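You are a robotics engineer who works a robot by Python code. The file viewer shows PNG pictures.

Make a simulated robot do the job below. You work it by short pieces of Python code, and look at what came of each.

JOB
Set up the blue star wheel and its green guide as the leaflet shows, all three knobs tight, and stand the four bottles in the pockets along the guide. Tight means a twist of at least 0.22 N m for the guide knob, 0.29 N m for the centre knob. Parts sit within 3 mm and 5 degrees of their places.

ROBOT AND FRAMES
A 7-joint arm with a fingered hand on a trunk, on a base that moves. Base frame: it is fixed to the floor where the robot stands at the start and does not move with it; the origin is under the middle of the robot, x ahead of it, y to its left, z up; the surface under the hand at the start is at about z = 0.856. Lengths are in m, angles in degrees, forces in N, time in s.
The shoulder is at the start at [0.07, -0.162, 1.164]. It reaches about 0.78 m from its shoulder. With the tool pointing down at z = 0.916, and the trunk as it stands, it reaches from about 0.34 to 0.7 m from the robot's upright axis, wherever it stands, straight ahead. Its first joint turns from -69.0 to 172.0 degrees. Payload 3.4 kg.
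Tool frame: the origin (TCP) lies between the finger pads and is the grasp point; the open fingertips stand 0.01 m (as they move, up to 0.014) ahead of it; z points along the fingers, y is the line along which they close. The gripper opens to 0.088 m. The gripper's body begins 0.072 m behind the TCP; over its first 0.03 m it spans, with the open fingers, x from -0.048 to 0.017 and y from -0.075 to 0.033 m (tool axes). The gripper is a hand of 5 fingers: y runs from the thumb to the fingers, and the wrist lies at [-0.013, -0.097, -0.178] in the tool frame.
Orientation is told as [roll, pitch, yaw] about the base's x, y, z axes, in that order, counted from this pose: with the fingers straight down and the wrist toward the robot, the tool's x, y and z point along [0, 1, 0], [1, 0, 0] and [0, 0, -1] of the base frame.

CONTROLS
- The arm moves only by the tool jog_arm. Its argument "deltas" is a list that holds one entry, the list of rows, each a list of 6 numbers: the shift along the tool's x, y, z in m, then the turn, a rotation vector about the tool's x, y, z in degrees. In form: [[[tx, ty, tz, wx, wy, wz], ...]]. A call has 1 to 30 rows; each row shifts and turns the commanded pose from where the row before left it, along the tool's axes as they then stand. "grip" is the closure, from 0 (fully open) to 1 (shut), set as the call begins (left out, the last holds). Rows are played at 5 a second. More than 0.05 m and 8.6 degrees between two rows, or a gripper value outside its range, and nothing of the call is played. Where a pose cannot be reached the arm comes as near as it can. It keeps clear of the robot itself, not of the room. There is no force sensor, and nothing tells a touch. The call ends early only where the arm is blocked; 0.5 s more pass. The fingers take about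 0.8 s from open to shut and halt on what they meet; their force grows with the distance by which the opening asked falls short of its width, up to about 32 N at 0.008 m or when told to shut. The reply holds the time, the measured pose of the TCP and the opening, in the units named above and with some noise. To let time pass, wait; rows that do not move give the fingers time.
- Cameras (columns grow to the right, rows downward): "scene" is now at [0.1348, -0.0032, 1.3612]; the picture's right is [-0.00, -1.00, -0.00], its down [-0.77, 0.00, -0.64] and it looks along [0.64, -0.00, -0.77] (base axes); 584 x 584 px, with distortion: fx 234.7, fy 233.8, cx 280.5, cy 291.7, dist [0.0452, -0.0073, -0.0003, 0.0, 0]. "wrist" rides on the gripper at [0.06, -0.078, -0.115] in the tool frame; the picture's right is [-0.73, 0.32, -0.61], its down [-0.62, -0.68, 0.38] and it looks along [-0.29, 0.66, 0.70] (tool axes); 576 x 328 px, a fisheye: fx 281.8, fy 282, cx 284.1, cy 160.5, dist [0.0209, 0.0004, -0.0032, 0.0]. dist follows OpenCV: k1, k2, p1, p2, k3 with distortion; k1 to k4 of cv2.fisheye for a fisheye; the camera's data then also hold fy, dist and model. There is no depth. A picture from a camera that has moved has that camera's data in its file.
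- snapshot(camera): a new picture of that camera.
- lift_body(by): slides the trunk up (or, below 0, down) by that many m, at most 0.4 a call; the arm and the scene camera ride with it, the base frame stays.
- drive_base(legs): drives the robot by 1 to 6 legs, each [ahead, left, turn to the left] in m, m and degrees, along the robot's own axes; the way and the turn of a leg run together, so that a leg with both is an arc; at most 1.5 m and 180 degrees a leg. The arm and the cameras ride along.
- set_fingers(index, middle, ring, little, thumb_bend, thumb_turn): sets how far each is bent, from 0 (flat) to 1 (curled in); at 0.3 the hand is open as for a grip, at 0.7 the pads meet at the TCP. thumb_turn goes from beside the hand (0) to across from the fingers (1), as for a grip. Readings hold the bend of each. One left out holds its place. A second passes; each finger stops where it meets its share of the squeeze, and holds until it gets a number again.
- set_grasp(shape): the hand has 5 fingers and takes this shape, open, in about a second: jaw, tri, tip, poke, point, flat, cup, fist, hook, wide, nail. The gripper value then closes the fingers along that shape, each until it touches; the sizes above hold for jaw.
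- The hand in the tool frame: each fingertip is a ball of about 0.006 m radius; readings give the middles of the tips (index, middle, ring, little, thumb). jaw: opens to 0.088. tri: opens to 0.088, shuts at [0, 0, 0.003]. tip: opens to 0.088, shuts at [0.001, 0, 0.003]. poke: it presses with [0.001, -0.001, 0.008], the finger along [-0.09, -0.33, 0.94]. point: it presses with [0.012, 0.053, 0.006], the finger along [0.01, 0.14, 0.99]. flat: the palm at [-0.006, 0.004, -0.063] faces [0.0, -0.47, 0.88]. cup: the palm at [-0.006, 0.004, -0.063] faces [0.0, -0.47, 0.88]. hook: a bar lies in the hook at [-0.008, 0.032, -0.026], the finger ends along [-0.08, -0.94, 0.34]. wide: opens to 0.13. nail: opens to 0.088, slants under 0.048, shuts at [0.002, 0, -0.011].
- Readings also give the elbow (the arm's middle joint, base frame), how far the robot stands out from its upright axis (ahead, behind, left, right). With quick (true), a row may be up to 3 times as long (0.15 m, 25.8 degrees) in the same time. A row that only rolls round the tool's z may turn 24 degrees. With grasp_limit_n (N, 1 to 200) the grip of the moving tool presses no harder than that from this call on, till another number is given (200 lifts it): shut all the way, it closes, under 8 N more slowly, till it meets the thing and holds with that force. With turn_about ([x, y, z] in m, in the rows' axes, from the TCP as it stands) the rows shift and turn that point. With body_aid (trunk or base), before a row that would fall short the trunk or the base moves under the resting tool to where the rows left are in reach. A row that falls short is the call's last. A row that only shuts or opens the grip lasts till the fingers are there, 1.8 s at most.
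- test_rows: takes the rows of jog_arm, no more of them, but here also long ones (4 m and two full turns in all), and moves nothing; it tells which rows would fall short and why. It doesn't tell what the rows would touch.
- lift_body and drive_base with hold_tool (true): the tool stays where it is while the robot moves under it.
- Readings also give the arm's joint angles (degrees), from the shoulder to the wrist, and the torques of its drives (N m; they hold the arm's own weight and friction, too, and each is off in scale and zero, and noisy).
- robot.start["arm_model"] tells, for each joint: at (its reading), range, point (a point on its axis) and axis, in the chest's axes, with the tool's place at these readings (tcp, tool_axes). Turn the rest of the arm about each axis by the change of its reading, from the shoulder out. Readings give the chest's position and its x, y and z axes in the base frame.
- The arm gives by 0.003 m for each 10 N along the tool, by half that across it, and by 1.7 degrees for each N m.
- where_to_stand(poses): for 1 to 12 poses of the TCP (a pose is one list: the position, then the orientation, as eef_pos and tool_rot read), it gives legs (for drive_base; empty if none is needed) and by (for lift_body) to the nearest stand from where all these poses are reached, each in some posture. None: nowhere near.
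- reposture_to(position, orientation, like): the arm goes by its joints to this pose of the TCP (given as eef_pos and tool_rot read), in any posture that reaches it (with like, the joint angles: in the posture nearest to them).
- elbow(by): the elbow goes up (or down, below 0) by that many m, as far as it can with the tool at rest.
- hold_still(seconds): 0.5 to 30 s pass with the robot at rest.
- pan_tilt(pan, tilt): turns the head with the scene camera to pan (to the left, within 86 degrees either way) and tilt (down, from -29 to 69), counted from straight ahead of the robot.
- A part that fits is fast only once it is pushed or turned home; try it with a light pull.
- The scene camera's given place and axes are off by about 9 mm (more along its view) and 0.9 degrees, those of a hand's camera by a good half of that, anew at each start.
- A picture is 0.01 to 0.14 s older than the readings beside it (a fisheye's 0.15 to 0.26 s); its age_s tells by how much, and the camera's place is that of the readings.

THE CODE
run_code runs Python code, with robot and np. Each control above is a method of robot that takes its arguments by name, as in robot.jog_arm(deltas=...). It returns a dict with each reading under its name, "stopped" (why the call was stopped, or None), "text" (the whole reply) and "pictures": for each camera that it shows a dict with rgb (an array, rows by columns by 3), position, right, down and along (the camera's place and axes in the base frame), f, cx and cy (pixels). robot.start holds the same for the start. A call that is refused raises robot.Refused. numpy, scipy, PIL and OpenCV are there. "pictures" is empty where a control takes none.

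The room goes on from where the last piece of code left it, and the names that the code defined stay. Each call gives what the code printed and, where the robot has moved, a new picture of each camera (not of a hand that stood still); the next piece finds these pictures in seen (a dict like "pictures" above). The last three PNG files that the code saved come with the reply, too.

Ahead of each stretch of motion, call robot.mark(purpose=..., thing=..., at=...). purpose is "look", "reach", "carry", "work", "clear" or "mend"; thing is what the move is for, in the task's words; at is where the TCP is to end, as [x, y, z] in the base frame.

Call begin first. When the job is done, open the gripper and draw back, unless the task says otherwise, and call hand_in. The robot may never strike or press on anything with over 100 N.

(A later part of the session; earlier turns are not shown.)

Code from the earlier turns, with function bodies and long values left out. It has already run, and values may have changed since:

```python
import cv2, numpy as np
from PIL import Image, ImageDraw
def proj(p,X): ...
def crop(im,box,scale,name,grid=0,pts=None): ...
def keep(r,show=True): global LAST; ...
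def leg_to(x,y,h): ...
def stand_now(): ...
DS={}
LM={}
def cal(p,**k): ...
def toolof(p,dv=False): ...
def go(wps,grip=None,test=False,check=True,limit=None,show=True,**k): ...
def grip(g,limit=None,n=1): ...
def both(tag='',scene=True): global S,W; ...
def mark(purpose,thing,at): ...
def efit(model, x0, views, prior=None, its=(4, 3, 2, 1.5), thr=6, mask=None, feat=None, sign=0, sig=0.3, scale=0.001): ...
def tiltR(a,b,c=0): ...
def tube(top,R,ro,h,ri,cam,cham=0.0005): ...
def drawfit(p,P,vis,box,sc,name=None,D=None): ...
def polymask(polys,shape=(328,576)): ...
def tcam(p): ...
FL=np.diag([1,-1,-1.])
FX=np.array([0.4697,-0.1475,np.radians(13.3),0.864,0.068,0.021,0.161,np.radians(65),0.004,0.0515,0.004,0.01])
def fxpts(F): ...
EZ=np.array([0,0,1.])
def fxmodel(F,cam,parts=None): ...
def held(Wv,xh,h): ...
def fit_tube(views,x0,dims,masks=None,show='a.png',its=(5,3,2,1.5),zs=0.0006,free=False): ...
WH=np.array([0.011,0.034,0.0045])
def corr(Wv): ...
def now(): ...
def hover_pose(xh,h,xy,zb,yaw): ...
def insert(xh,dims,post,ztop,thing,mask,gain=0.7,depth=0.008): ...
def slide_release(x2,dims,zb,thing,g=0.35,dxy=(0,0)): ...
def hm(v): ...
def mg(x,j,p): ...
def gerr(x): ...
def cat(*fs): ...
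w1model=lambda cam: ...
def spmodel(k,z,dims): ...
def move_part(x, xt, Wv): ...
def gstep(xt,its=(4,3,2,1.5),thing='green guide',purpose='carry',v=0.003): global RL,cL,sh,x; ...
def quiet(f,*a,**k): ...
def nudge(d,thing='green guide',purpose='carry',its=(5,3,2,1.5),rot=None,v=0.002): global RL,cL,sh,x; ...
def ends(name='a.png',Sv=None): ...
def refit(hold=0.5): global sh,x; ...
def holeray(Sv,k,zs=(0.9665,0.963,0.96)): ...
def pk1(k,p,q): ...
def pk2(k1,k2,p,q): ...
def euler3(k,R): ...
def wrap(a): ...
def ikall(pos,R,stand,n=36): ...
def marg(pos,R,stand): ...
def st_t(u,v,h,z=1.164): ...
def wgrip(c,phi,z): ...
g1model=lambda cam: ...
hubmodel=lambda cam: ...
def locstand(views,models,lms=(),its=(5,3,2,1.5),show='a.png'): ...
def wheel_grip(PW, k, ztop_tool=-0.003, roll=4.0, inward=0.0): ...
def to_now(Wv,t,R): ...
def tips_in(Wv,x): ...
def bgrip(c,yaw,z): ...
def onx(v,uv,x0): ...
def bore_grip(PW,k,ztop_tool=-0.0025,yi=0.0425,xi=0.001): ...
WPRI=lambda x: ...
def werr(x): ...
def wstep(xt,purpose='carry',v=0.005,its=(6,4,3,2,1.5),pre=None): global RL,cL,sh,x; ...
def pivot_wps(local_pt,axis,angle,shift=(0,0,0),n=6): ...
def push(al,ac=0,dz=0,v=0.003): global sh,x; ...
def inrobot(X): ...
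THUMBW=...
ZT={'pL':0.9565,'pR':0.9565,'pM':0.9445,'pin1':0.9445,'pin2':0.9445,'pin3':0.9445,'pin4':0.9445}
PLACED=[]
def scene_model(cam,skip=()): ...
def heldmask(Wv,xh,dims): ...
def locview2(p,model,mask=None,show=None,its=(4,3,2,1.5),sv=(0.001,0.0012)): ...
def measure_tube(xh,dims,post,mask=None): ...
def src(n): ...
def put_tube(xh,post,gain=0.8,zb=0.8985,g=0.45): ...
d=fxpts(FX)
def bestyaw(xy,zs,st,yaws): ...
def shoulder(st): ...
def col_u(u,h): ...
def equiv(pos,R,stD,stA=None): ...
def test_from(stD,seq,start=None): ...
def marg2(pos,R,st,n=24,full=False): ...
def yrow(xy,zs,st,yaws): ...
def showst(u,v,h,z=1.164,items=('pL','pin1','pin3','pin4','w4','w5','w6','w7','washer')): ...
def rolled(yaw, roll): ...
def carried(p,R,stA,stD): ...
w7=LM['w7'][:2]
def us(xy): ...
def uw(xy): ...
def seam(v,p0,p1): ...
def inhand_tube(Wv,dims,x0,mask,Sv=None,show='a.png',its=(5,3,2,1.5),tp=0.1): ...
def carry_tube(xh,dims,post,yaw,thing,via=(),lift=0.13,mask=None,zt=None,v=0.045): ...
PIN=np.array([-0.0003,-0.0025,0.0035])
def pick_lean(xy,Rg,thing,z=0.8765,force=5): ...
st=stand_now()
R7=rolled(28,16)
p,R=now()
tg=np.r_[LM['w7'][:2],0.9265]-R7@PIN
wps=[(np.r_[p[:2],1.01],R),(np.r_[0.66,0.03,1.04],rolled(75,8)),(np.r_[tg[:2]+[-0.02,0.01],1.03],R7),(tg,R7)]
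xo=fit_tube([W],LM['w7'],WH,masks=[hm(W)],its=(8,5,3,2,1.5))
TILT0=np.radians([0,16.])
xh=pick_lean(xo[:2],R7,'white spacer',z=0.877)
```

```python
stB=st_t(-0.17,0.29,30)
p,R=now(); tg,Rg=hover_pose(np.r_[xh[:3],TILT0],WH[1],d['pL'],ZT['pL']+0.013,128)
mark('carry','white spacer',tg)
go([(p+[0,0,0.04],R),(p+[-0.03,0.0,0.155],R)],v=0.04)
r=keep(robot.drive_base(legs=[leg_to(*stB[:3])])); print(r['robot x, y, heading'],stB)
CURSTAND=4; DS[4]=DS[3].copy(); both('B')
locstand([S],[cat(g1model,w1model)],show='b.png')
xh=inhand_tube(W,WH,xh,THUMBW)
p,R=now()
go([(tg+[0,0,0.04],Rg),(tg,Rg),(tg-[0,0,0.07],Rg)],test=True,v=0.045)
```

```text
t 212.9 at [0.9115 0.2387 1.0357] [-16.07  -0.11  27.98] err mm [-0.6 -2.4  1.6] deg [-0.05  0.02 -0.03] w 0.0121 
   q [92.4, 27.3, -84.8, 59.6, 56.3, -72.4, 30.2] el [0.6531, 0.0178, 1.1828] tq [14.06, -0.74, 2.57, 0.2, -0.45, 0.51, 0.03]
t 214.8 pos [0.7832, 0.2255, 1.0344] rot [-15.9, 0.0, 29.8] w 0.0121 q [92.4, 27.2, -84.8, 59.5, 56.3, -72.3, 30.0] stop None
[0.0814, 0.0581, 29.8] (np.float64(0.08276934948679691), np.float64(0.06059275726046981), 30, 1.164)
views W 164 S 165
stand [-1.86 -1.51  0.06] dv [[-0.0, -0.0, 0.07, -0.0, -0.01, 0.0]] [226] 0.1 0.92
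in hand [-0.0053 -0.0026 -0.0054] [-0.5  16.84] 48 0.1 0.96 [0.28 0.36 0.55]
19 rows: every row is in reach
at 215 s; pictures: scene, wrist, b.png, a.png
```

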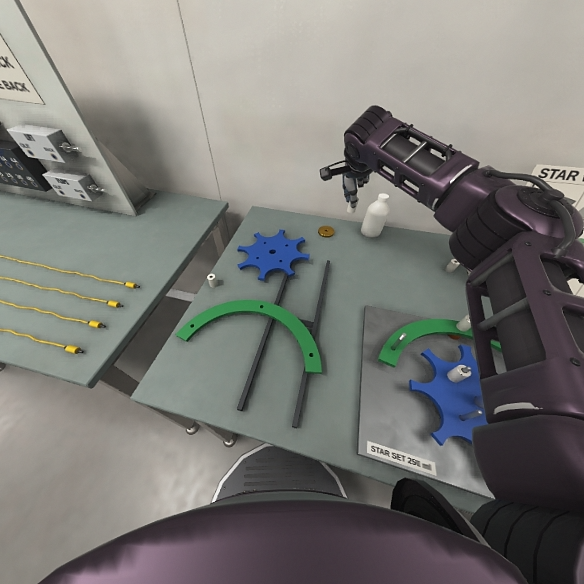

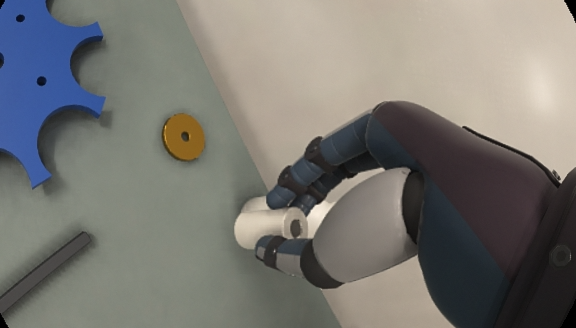

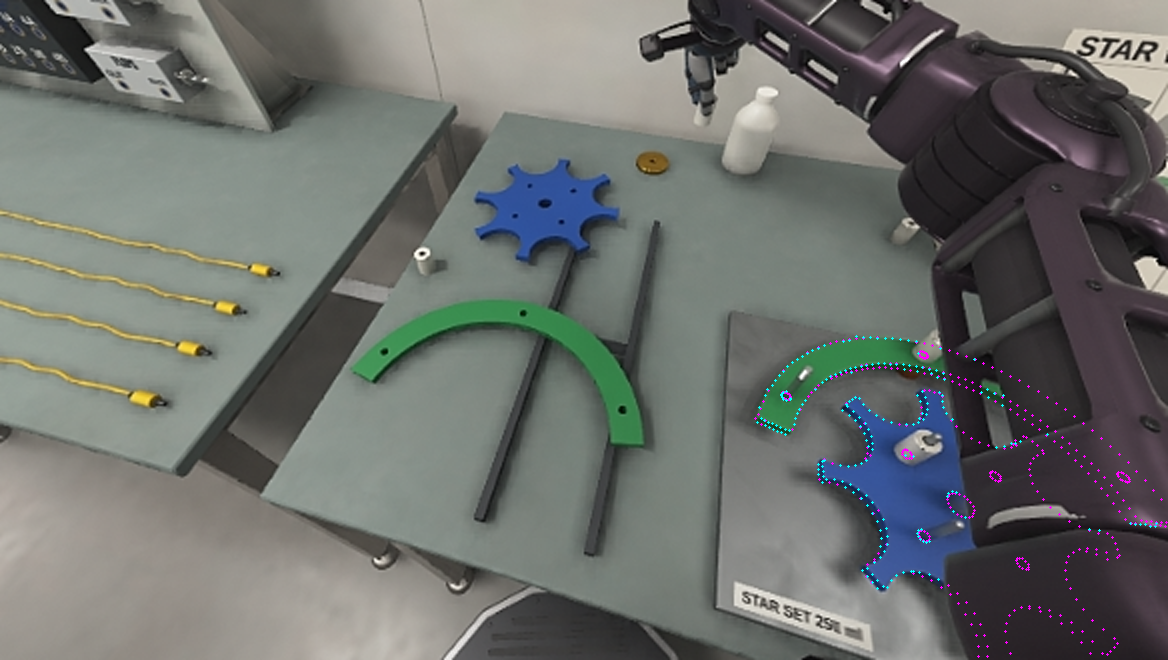

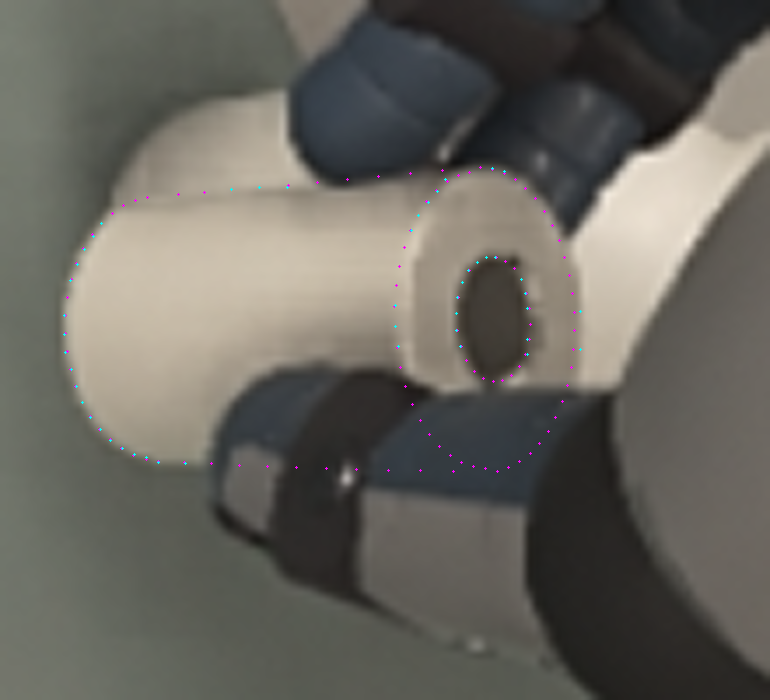

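```python
xh=carry_tube(xh,WH,'pL',128,'white spacer',lift=0)
```

```text
t 218.9 at [0.5006 0.0097 0.9984] [-15.89  -0.11 128.12] err mm [-0.6 -1.8  1.6] deg [ 0.14 -0.    0.12] w 0.0121 
   q [75.8, 92.0, -75.3, 126.4, 120.7, -62.7, -76.7] el [0.3902, -0.3098, 1.1738] tq [4.39, 2.88, 3.04, 0.55, 0.39, 0.33, 0.16]
views W 166 S 167
in hand [-0.0103  0.0025  0.0023] [ 3.92 22.14] 37 0.11 0.95 [0.44 0.54 0.89]
loc 166 [ 0.82  0.42  0.34  0.05 -0.02 -0.03] 104 0.16 0.94 [0.26 0.29 0.2 ]
in hand [-0.0103  0.0025  0.0023] [ 3.9  22.07] 44 0.12 0.95 [0.38 0.5  0.81]
off mm [1.17 3.05] bottom 0.9658 axis [0.0449 0.1165 0.9922]
at 219 s; pictures: scene, wrist, b.png, a.png
```

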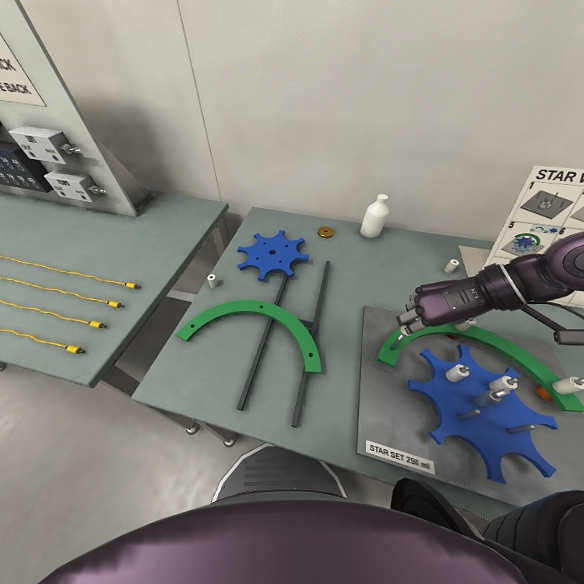

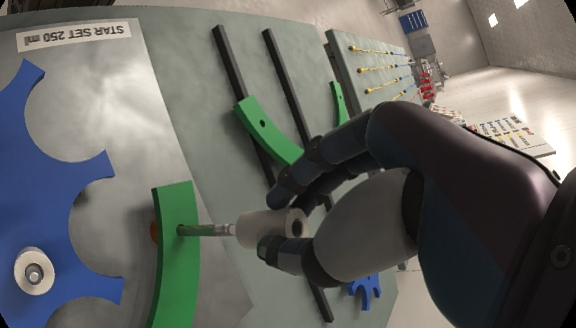

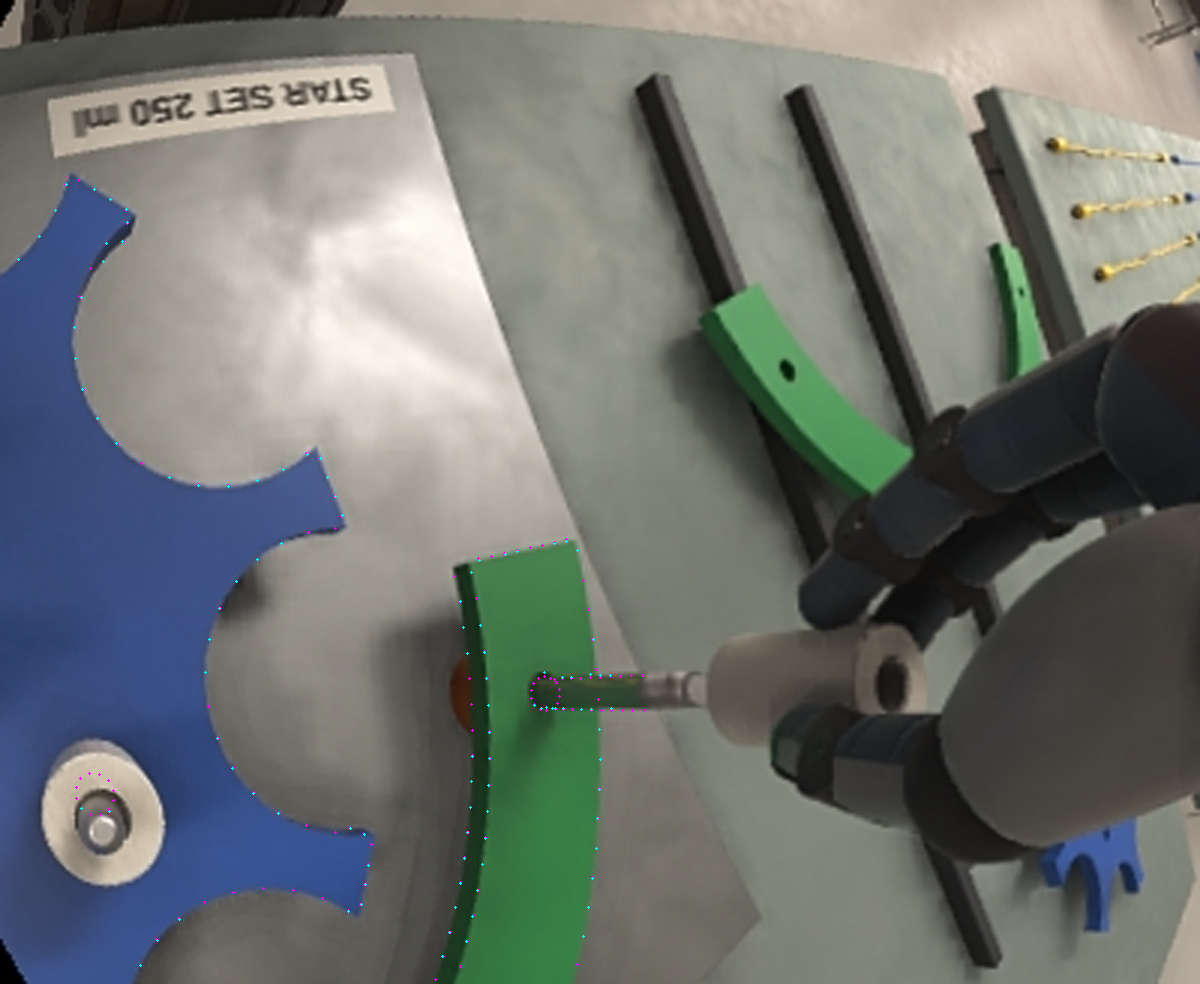

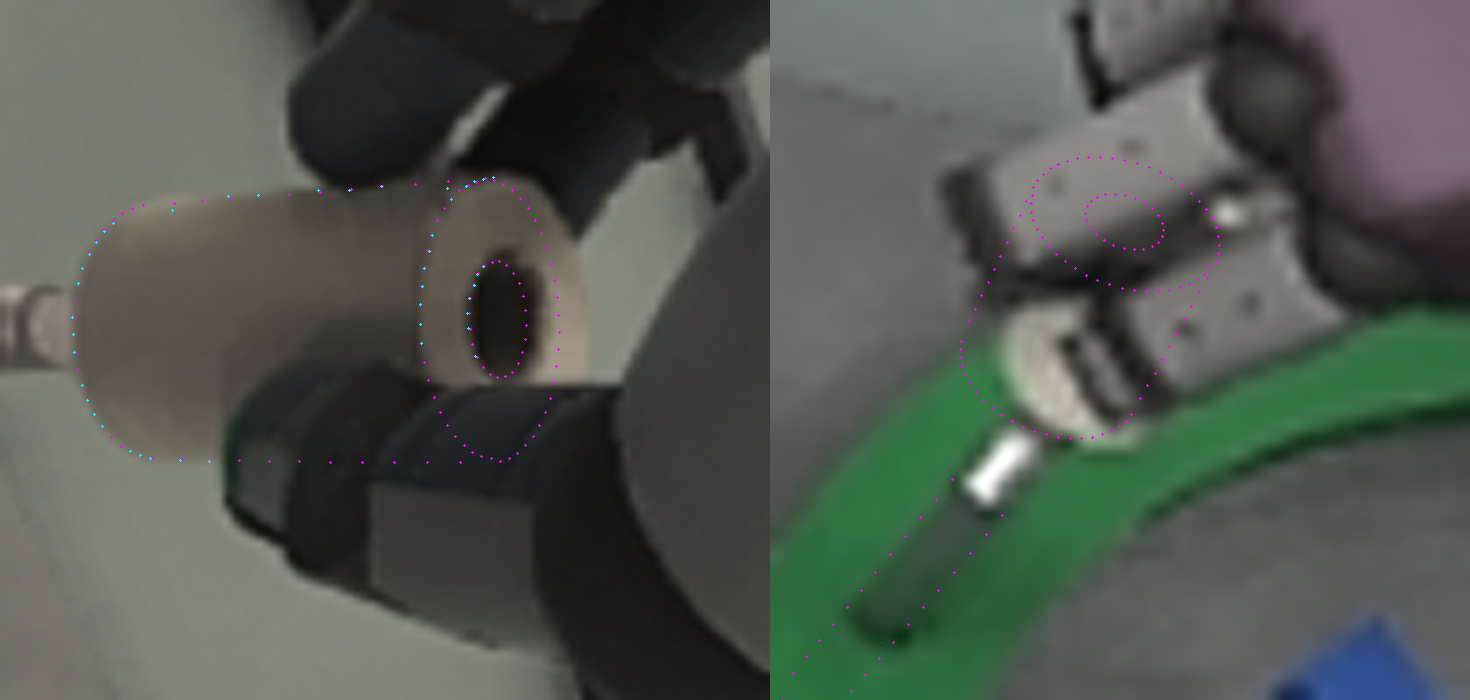

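```python
def inhand_tube(Wv,dims,x0,mask,Sv=None,show='a.png',its=(3,2,1.5),tp=0.1,pp=0.0012):
    q=tcam(Wv); x0=np.array(x0,float); ray=x0[:3]-q['position']; ray/=np.linalg.norm(ray)
    def mh(x,j,p): return tube(x[:3],tiltR(x[3],x[4])@FL,*dims,p['position'])
    xh,ih=efit(mh,x0,[q],mask=mask,prior=lambda x:np.r_[(x[3:5]-TILT0)/tp,np.repeat((x[:3]-x0[:3])@ray/pp/1.5,4)],its=its)
    print('in hand',xh[:3],np.degrees(xh[3:]).round(2),ih['n'],round(ih['med'],2),round(ih['inl'],2),(ih['sd'][:3]*1000).round(2))
    P,Tn,vis=mh(xh,0,q); c=proj(q,xh[:3])[0]; im=drawfit(q,P,vis,(c[0]-70,c[1]-45,c[0]+40,c[1]+55),7,None,D=ih['D'][0])
    if Sv is not None:
        t,Rt=toolof(Wv,True); ps=cal(Sv); top=t+Rt@xh[:3]; P,Tn,vis=tube(top,Rt@tiltR(xh[3],xh[4])@FL,*dims,ps['position']); c=proj(ps,top)[0].round()
        P2,_,v2=fxmodel(FX,ps['position'])
        if 26<c[0]<558 and 16<c[1]<548:
            im2=drawfit(ps,np.vstack([P,P2]),np.r_[vis,v2],(c[0]-25,c[1]-15,c[0]+25,c[1]+35),14)
            h=min(len(im),len(im2)); im=np.hstack([im[:h],im2[:h]])
    if show: Image.fromarray(im).save(show)
    return xh
TH2=polymask([[(254,250),(262,236),(278,233),(312,237),(316,200),(360,170),(576,170),(576,328),(254,328)]])
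xh=inhand_tube(W,WH,[-0.0055,-0.003,-0.005,0,np.radians(16.5)],TH2,S,its=(3,2,1.5,1.5))
top,b,ax=held(W,xh,WH[1]); print('off mm',((b[:2]-d['pL'])*1000).round(2),b[2],ax, W['r']['fingertips'])
```

```text
in hand [-0.0053 -0.0035 -0.0071] [-1.27 16.71] 51 0.19 0.9 [0.22 0.31 0.36]
off mm [-0.23 -1.89] 0.9731530131255399 [ 0.0256 -0.0107  0.9996] [[0.0071, 0.0098, 0.0029], [-0.0076, 0.0114, 0.0036], [-0.0211, -0.0043, -0.0546], [-0.0307, -0.006, -0.0581], [-0.0002, -0.0156, 0.0032]]
at 219 s; pictures: a.png
```

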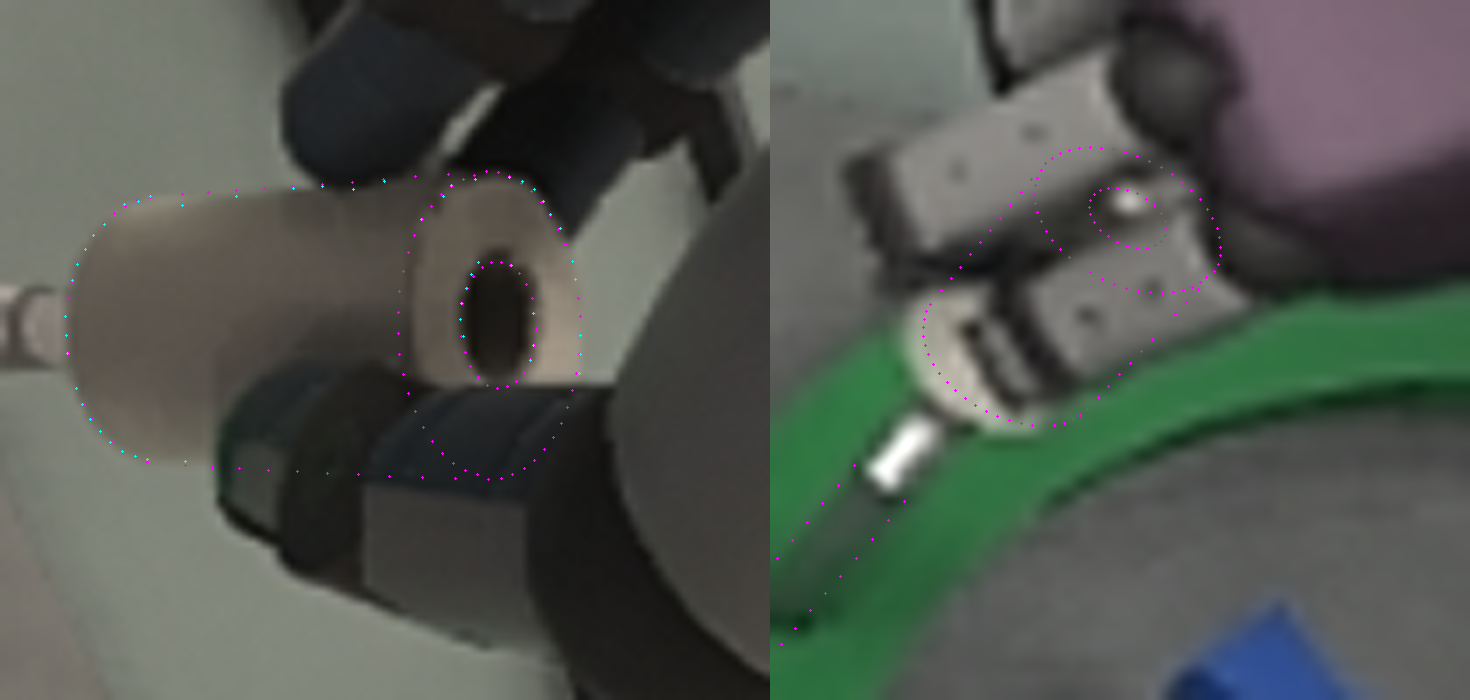

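```python
def joint2(Wv,Sv,dims,x0,mask,show='a.png',its=(2.5,2,1.5),bottom_only=True):
    q=tcam(Wv); ps=cal(Sv); t,Rt=toolof(Wv,True); x0=np.array(x0,float)
    def m(x,j,p):
        if j==0: return tube(x[:3],tiltR(x[3],x[4])@FL,*dims,p['position'])
        P,T,v=tube(t+Rt@x[:3],Rt@tiltR(x[3],x[4])@FL,*dims,p['position']); v=v.copy()
        if bottom_only: v[:48]=False; v[96:]=False
        return P,T,v
    x,info=efit(m,x0,[q,ps],mask=[mask,None],prior=lambda x:np.r_[(x[3:5]-TILT0)/0.04],its=its)
    print('joint',x[:3],np.degrees(x[3:]).round(2),[int(d_[2].sum()) for d_ in info['D']],round(info['med'],2),(info['sd'][:3]*1000).round(2))
    P,T,v=m(x,0,q); c=proj(q,x[:3])[0]; im=drawfit(q,P,v,(c[0]-70,c[1]-45,c[0]+40,c[1]+55),7,None,D=info['D'][0])
    P,T,v=m(x,1,ps); c=proj(ps,t+Rt@x[:3])[0].round(); im2=drawfit(ps,P,v,(c[0]-25,c[1]-15,c[0]+25,c[1]+35),14,None,D=info['D'][1])
    h=min(len(im),len(im2)); Image.fromarray(np.hstack([im[:h],im2[:h]])).save(show); return x
locview2(S,scene_model,sv=(0.0004,0.0006))
xj=joint2(W,S,WH,[-0.0065,-0.002,-0.005,0,np.radians(17.5)],TH2)
top,b,ax=held(W,xj,WH[1]); print('off mm',((b[:2]-d['pL'])*1000).round(2),b[2],ax)
```

```text
loc 167 [ 0.14  0.14  0.06  0.   -0.01 -0.01] 411 0.09 0.95 [0.25 0.26 0.28]
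joint [-0.0068 -0.0015 -0.0042] [ 0.61 18.36] [41, 20] 0.18 [0.15 0.19 0.24]
off mm [ 0.11 -0.37] 0.9708379824092104 [0.0282 0.0325 0.9991]
at 219 s; pictures: a.png
```

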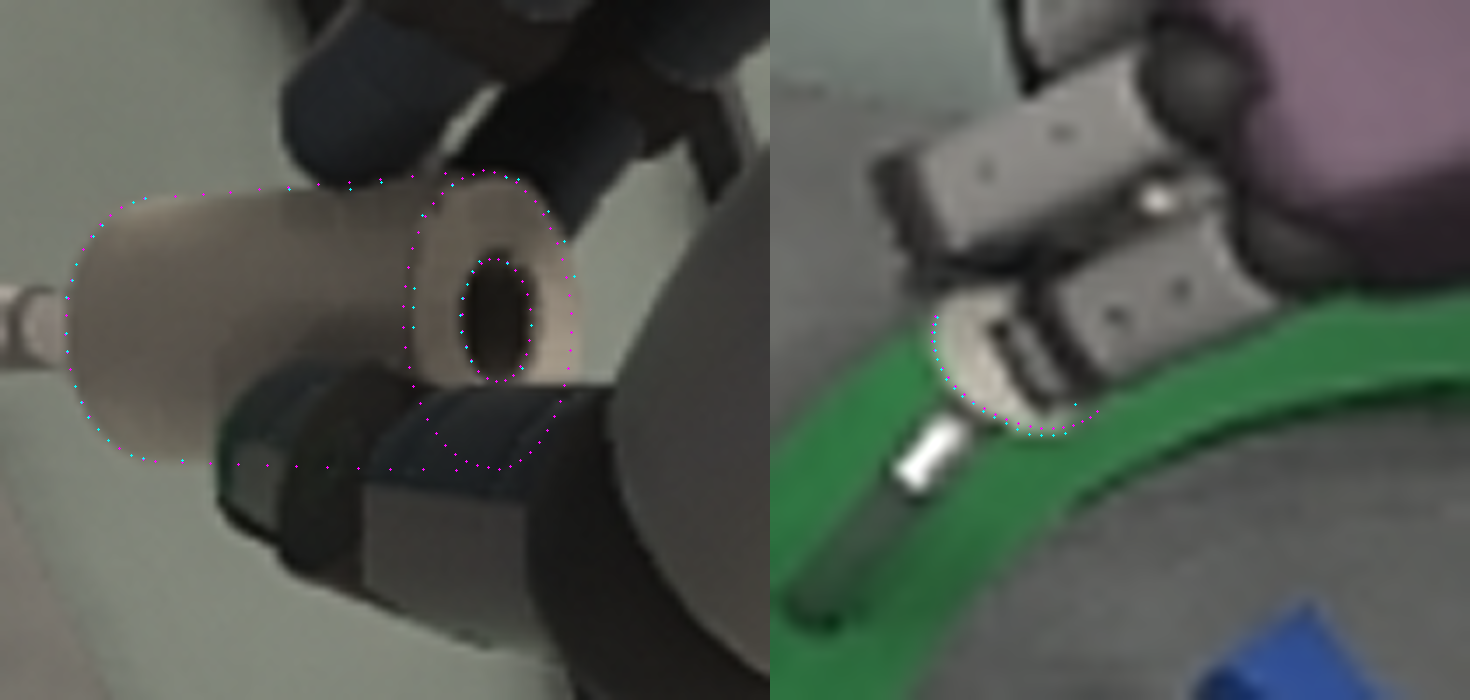

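```python
xh=0.7*xj+0.3*xh
x2=insert(xh,WH,'pL',ZT['pL'],'white spacer',TH2,gain=0.3)
```

```text
t 221.0 at [0.5004 0.0116 0.9744] [-16.34  -0.02 128.08] err mm [ 0.1  1.2 -1. ] deg [-0.13  0.05 -0.04] w 0.0113 
   q [72.9, 91.7, -77.7, 126.6, 118.3, -58.3, -78.8] el [0.3938, -0.3066, 1.1685] tq [4.16, 2.16, 2.94, 0.98, 0.5, 0.59, 0.13]
views W 168 S 169
in hand [-0.0053 -0.0039 -0.0071] [-1.01 18.92] 52 0.15 0.94 [0.18 0.25 0.32]
slip mm [ 1.1 -1.8 -2. ] (array([0.5053, 0.0104, 0.9827]), array([0.5037, 0.01  , 0.9487]), array([0.0463, 0.014 , 0.9988])) [0.5056 0.0116]
at 221 s; pictures: scene, wrist, a.png
```

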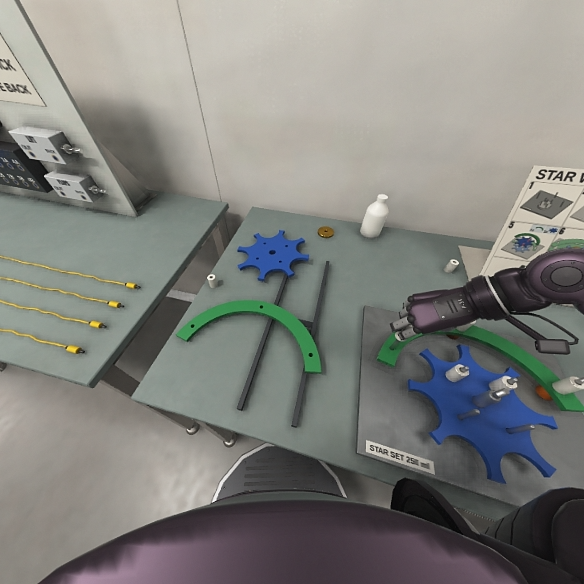

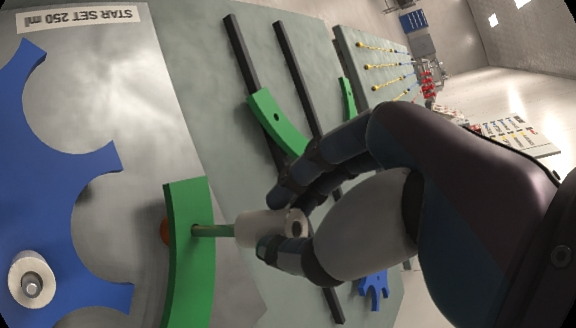

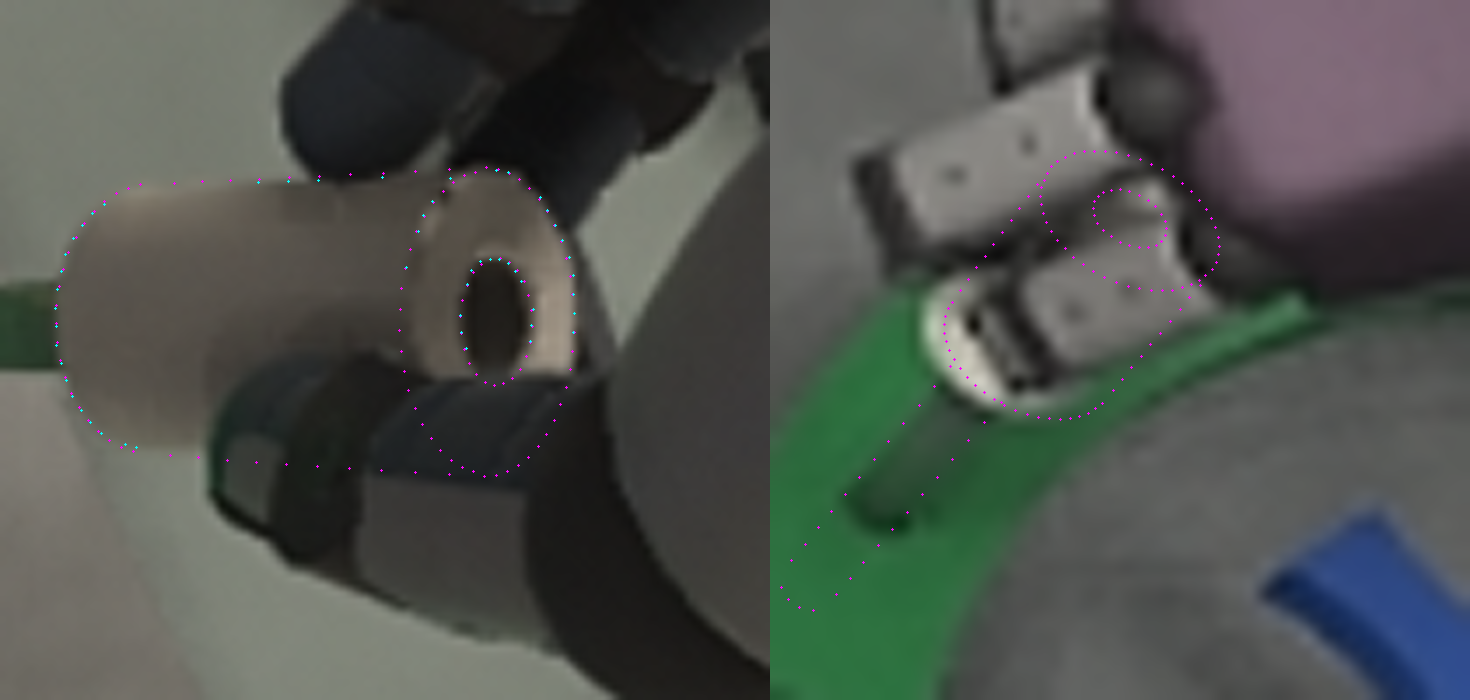

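```python
slide_release(x2,WH,0.903,'white spacer',g=0.45); PLACED.append('pL')
locview2(W,scene_model)
xs=fit_tube([W],np.r_[d['pL'],0.9305],WH,zs=0.003)
st=stand_now()
print('w4',yrow(LM['w4'],(0.88,0.95),st,range(30,136,15)))
print('w5',{y:min(marg2(np.r_[LM['w5'][:2],z],rolled(y,15),st) for z in (0.88,0.95)) for y in range(-45,61,15)})
for k in ('pin3','pin4'):
    print(k,'flat',yrow(d[k],(0.93,1.0),st,range(45,166,15)),'lean',{y:min(marg2(np.r_[d[k],z],rolled(y,15),st) for z in (0.93,1.0)) for y in range(45,166,15)})
```

```text
grip 0.45 w 0.0481 tips [[0.0078, 0.0302, 0.003], [-0.0077, 0.0299, 0.0041], [-0.0216, -0.0059, -0.0469], [-0.0306, -0.0059, -0.0526], [-0.0004, -0.0314, 0.0036]] bend [0.48, 0.48, 0.95, 0.97, 0.48, 1.0] None
views W 170 S 169
loc 170 [ 0.75  0.68  0.44  0.02 -0.04  0.14] 75 0.12 0.99 [0.19 0.16 0.12]
tube [0.5048 0.011  0.9313] 77 0.16 0.9 [0.06 0.18 0.17]
w4 {30: 10, 45: 15, 60: 19, 75: 20, 90: 20, 105: 16, 120: -1, 135: -1}
w5 {-45: -1, -30: -1, -15: 17, 0: 30, 15: 32, 30: 35, 45: 21, 60: -1}
pin3 flat {45: 5, 60: 9, 75: 12, 90: 15, 105: 15, 120: 8, 135: 3, 150: -1, 165: -1} lean {45: -1, 60: 2, 75: 5, 90: 9, 105: 13, 120: 14, 135: 8, 150: 8, 165: -1}
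pin4 flat {45: -1, 60: -1, 75: 4, 90: 9, 105: 13, 120: 14, 135: 8, 150: 2, 165: -1} lean {45: -1, 60: -1, 75: -1, 90: 1, 105: 6, 120: 11, 135: 14, 150: 14, 165: 0}
at 224 s; pictures: scene, wrist, a.png
```

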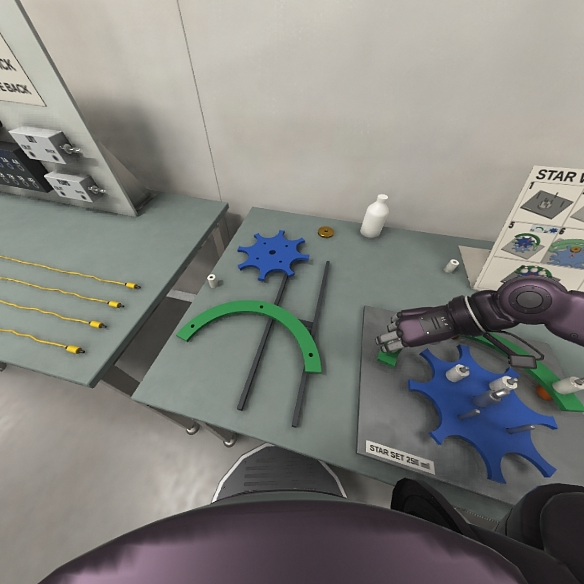

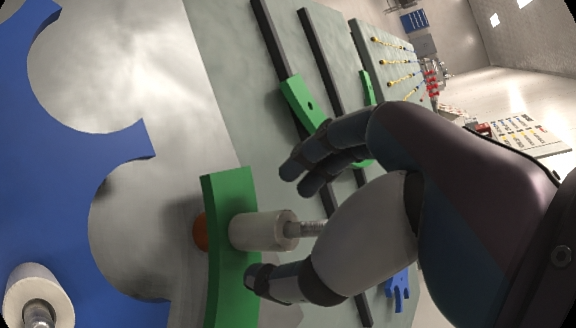

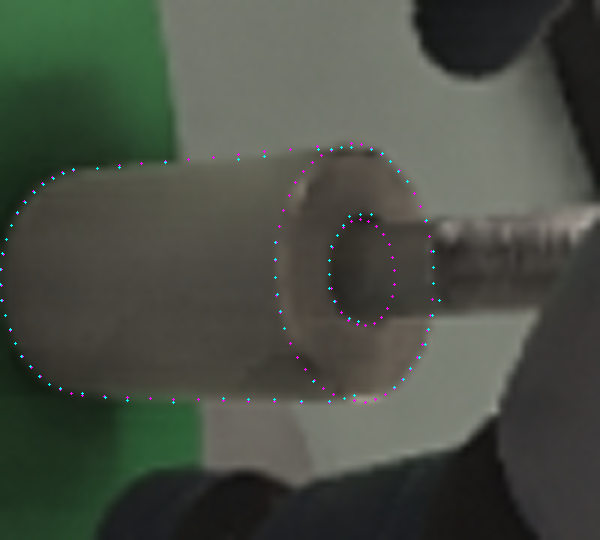

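```python
R5=rolled(8,17); TILT0=np.radians([0,17.])
p,R=now(); tg=np.r_[LM['w5'][:2],0.9265]-R5@PIN
wps=[(np.r_[p[:2],1.01],R),(np.r_[0.68,0.0,1.03],rolled(55,17)),(np.r_[tg[:2]+[-0.01,0.015],1.0],R5),(tg,R5)]
go(wps+[(tg-[0,0,0.05],R5)],test=True,v=0.045)
mark('reach','white spacer',tg); go(wps,v=0.045); both('w5 hover')
xo=fit_tube([W],np.r_[LM['w5'][:2],0.887],WH,masks=[hm(W)],its=(8,5,3,2,1.5))
crop(S['rgb'],(390,170,560,320),6,'b.png')
```

```text
24 rows: every row is in reach
t 229.4 at [ 0.8717 -0.0862  0.9313] [-17.16  -0.05   7.8 ] err mm [ 2.  -0.6  1.6] deg [-0.16 -0.07 -0.2 ] w 0.0481 
   q [77.6, 50.5, -77.2, 44.8, 54.0, -55.9, 19.4] el [0.5157, -0.1328, 1.1281] tq [12.21, 2.58, 2.1, 1.24, -0.37, 0.45, 0.1]
views W 171 S 172
tube [ 0.8657 -0.0883  0.8872] 90 0.21 0.98 [0.15 0.16 0.28]
at 229 s; pictures: scene, wrist, a.png, b.png
```

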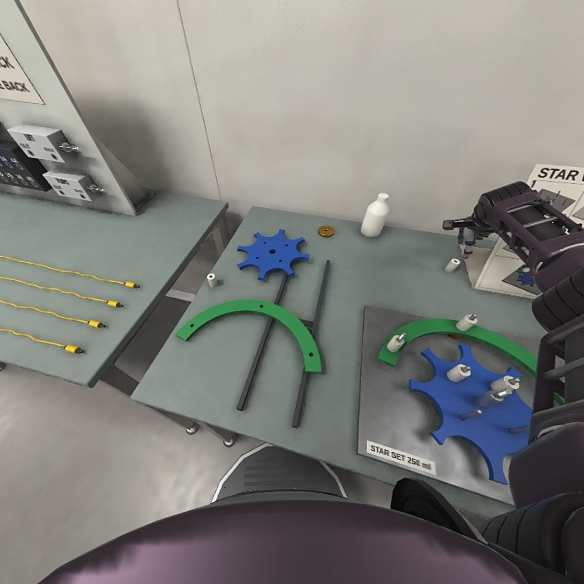

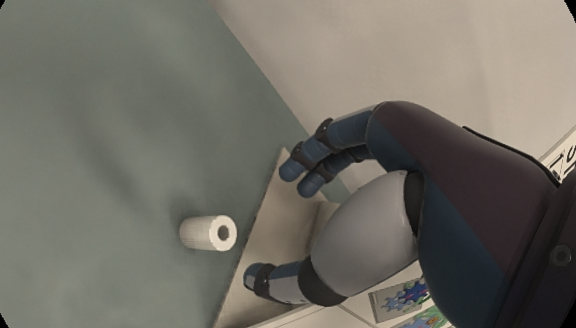

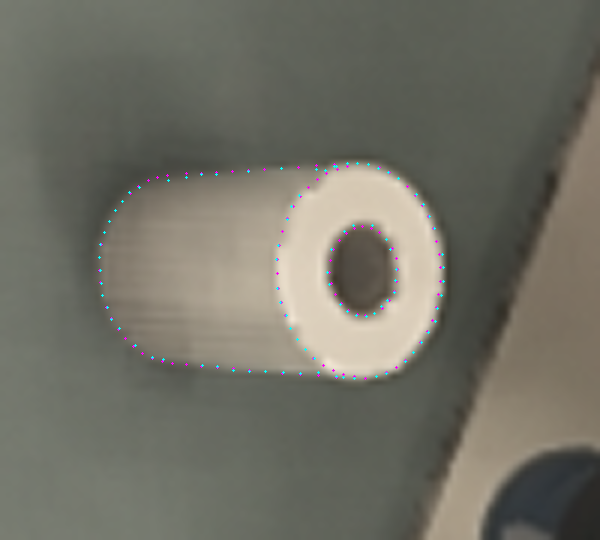

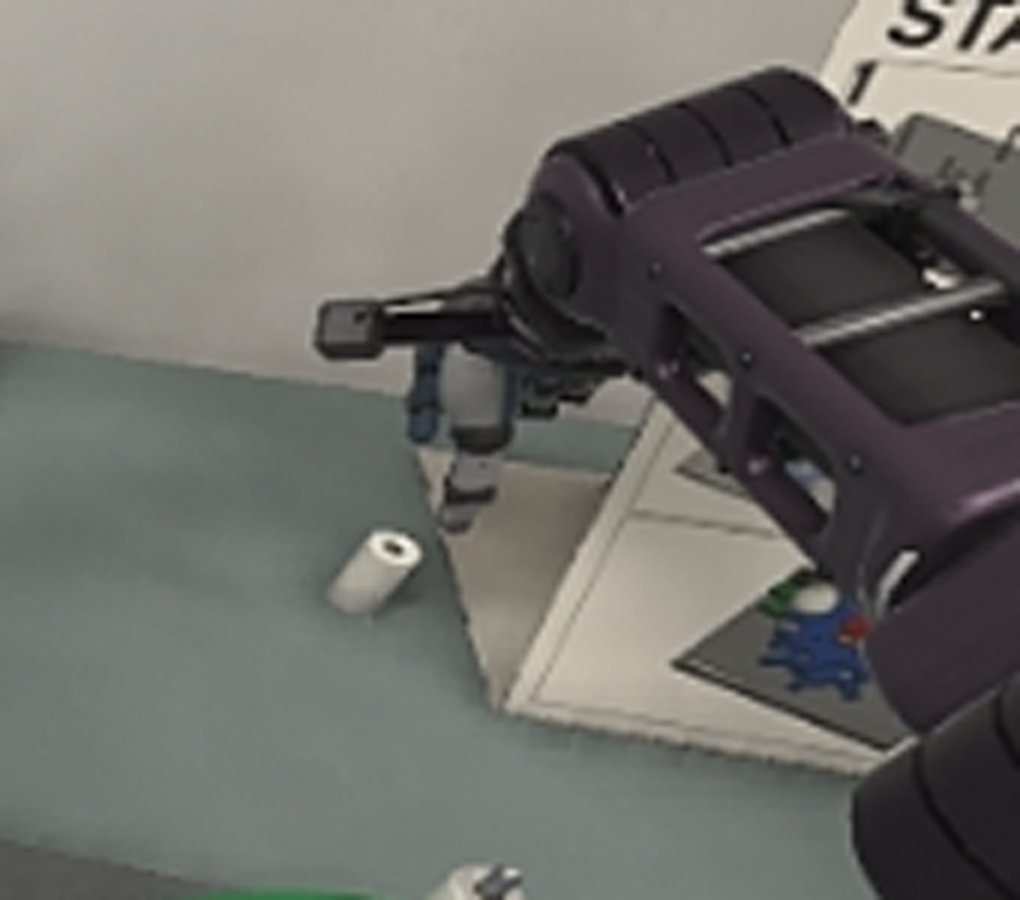

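```python
xh=pick_lean(xo[:2],R5,'white spacer',z=0.8768); both('w5 grip')
crop(S['rgb'],(390,170,560,320),6,'b.png')
```

```text
t 230.7 at [ 0.8663 -0.0872  0.8805] [-17.16   0.06   8.32] err mm [-1.7 -0.6  0.4] deg [-0.16  0.04  0.32] w 0.0481 
   q [73.2, 49.5, -81.0, 42.7, 55.5, -49.0, 22.2] el [0.5146, -0.1281, 1.1065] tq [12.23, 2.65, 2.15, 0.43, -0.27, 0.56, 0.06]
views W 173 S 172
grip 1.0 w 0.0135 tips [[0.0068, 0.0121, 0.0029], [-0.0084, 0.009, 0.004], [-0.0216, -0.0059, -0.0469], [-0.031, -0.0072, -0.0513], [0.0004, -0.0172, 0.0032]] bend [0.65, 0.66, 0.96, 0.97, 0.61, 1.0] None
views W 174 S 172
in hand [-0.004  -0.0024 -0.0069] [ 3.54 20.78] 23 0.15 0.91 [0.26 0.41 0.65]
views W 175 S 176
at 232 s; pictures: scene, wrist, a.png, b.png
```

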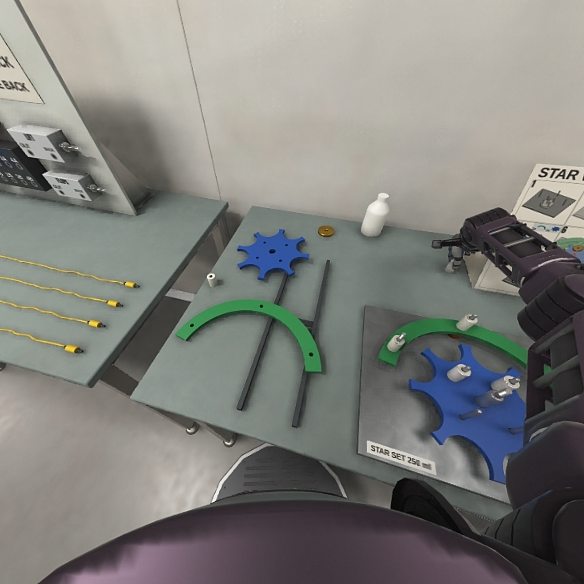

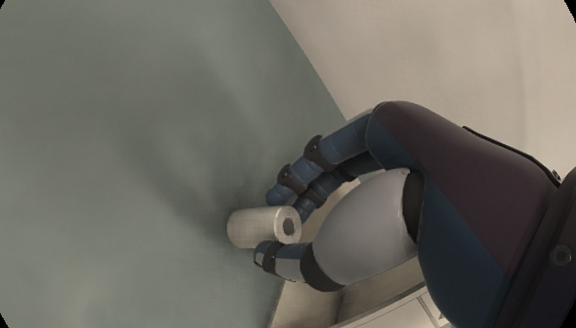

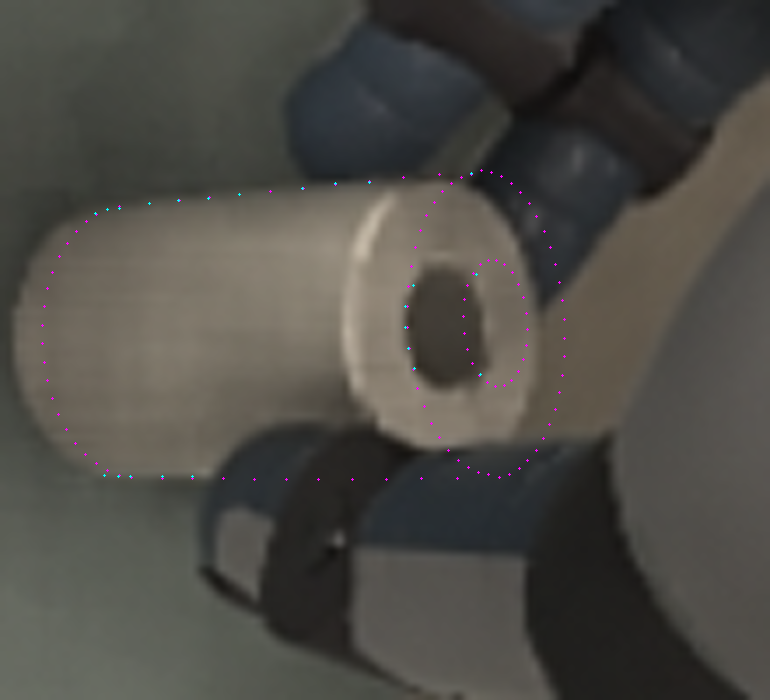

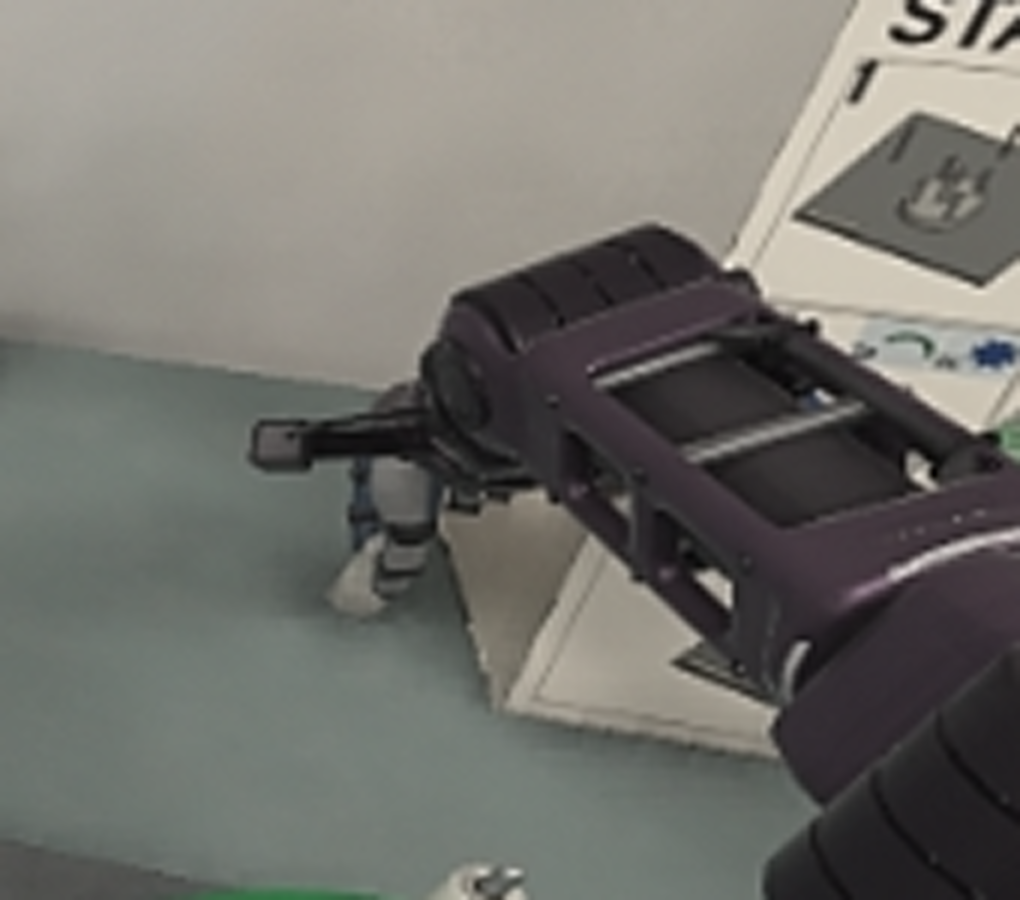

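```python
xh=inhand_tube(W,WH,[-0.001,-0.0025,-0.0055,0,np.radians(17)],THUMBW,its=(7,5,3,2,1.5),show=None)
p,R=now()
xh=carry_tube(xh,WH,'pin3',112,'white spacer',lift=0,via=[(p+[0,0.003,0.04],R),(p+[-0.02,0.015,0.12],R),(np.r_[0.68,-0.07,1.035],rolled(45,17))])
```

```text
in hand [-0.0011 -0.0043 -0.0055] [-0.16 16.47] 60 0.17 0.92 [0.19 0.28 0.42]
t 237.7 at [ 0.4449 -0.1837  0.9857] [-16.6   -0.42 111.69] err mm [ 1.3  2.7 -0.2] deg [ 0.34  0.3  -0.31] w 0.0127 
   q [77.3, 130.8, -88.0, 123.1, 133.4, -68.1, -107.2] el [0.1938, -0.3534, 1.2056] tq [-2.99, 2.18, 2.89, -0.13, 0.53, 0.19, 0.14]
views W 177 S 178
in hand [-0.0005 -0.0034 -0.0066] [ 1.11 16.63] 59 0.13 0.93 [0.13 0.19 0.24]
loc 177 [-0.59  0.03 -0.1   0.04 -0.04 -0.03] 179 0.13 0.97 [0.18 0.17 0.25]
in hand [-0.0005 -0.0034 -0.0067] [ 1.11 16.54] 61 0.16 0.95 [0.13 0.18 0.24]
off mm [-0.06  2.87] bottom 0.9583 axis [-0.006   0.0099  0.9999]
at 238 s; pictures: scene, wrist, b.png, a.png
```

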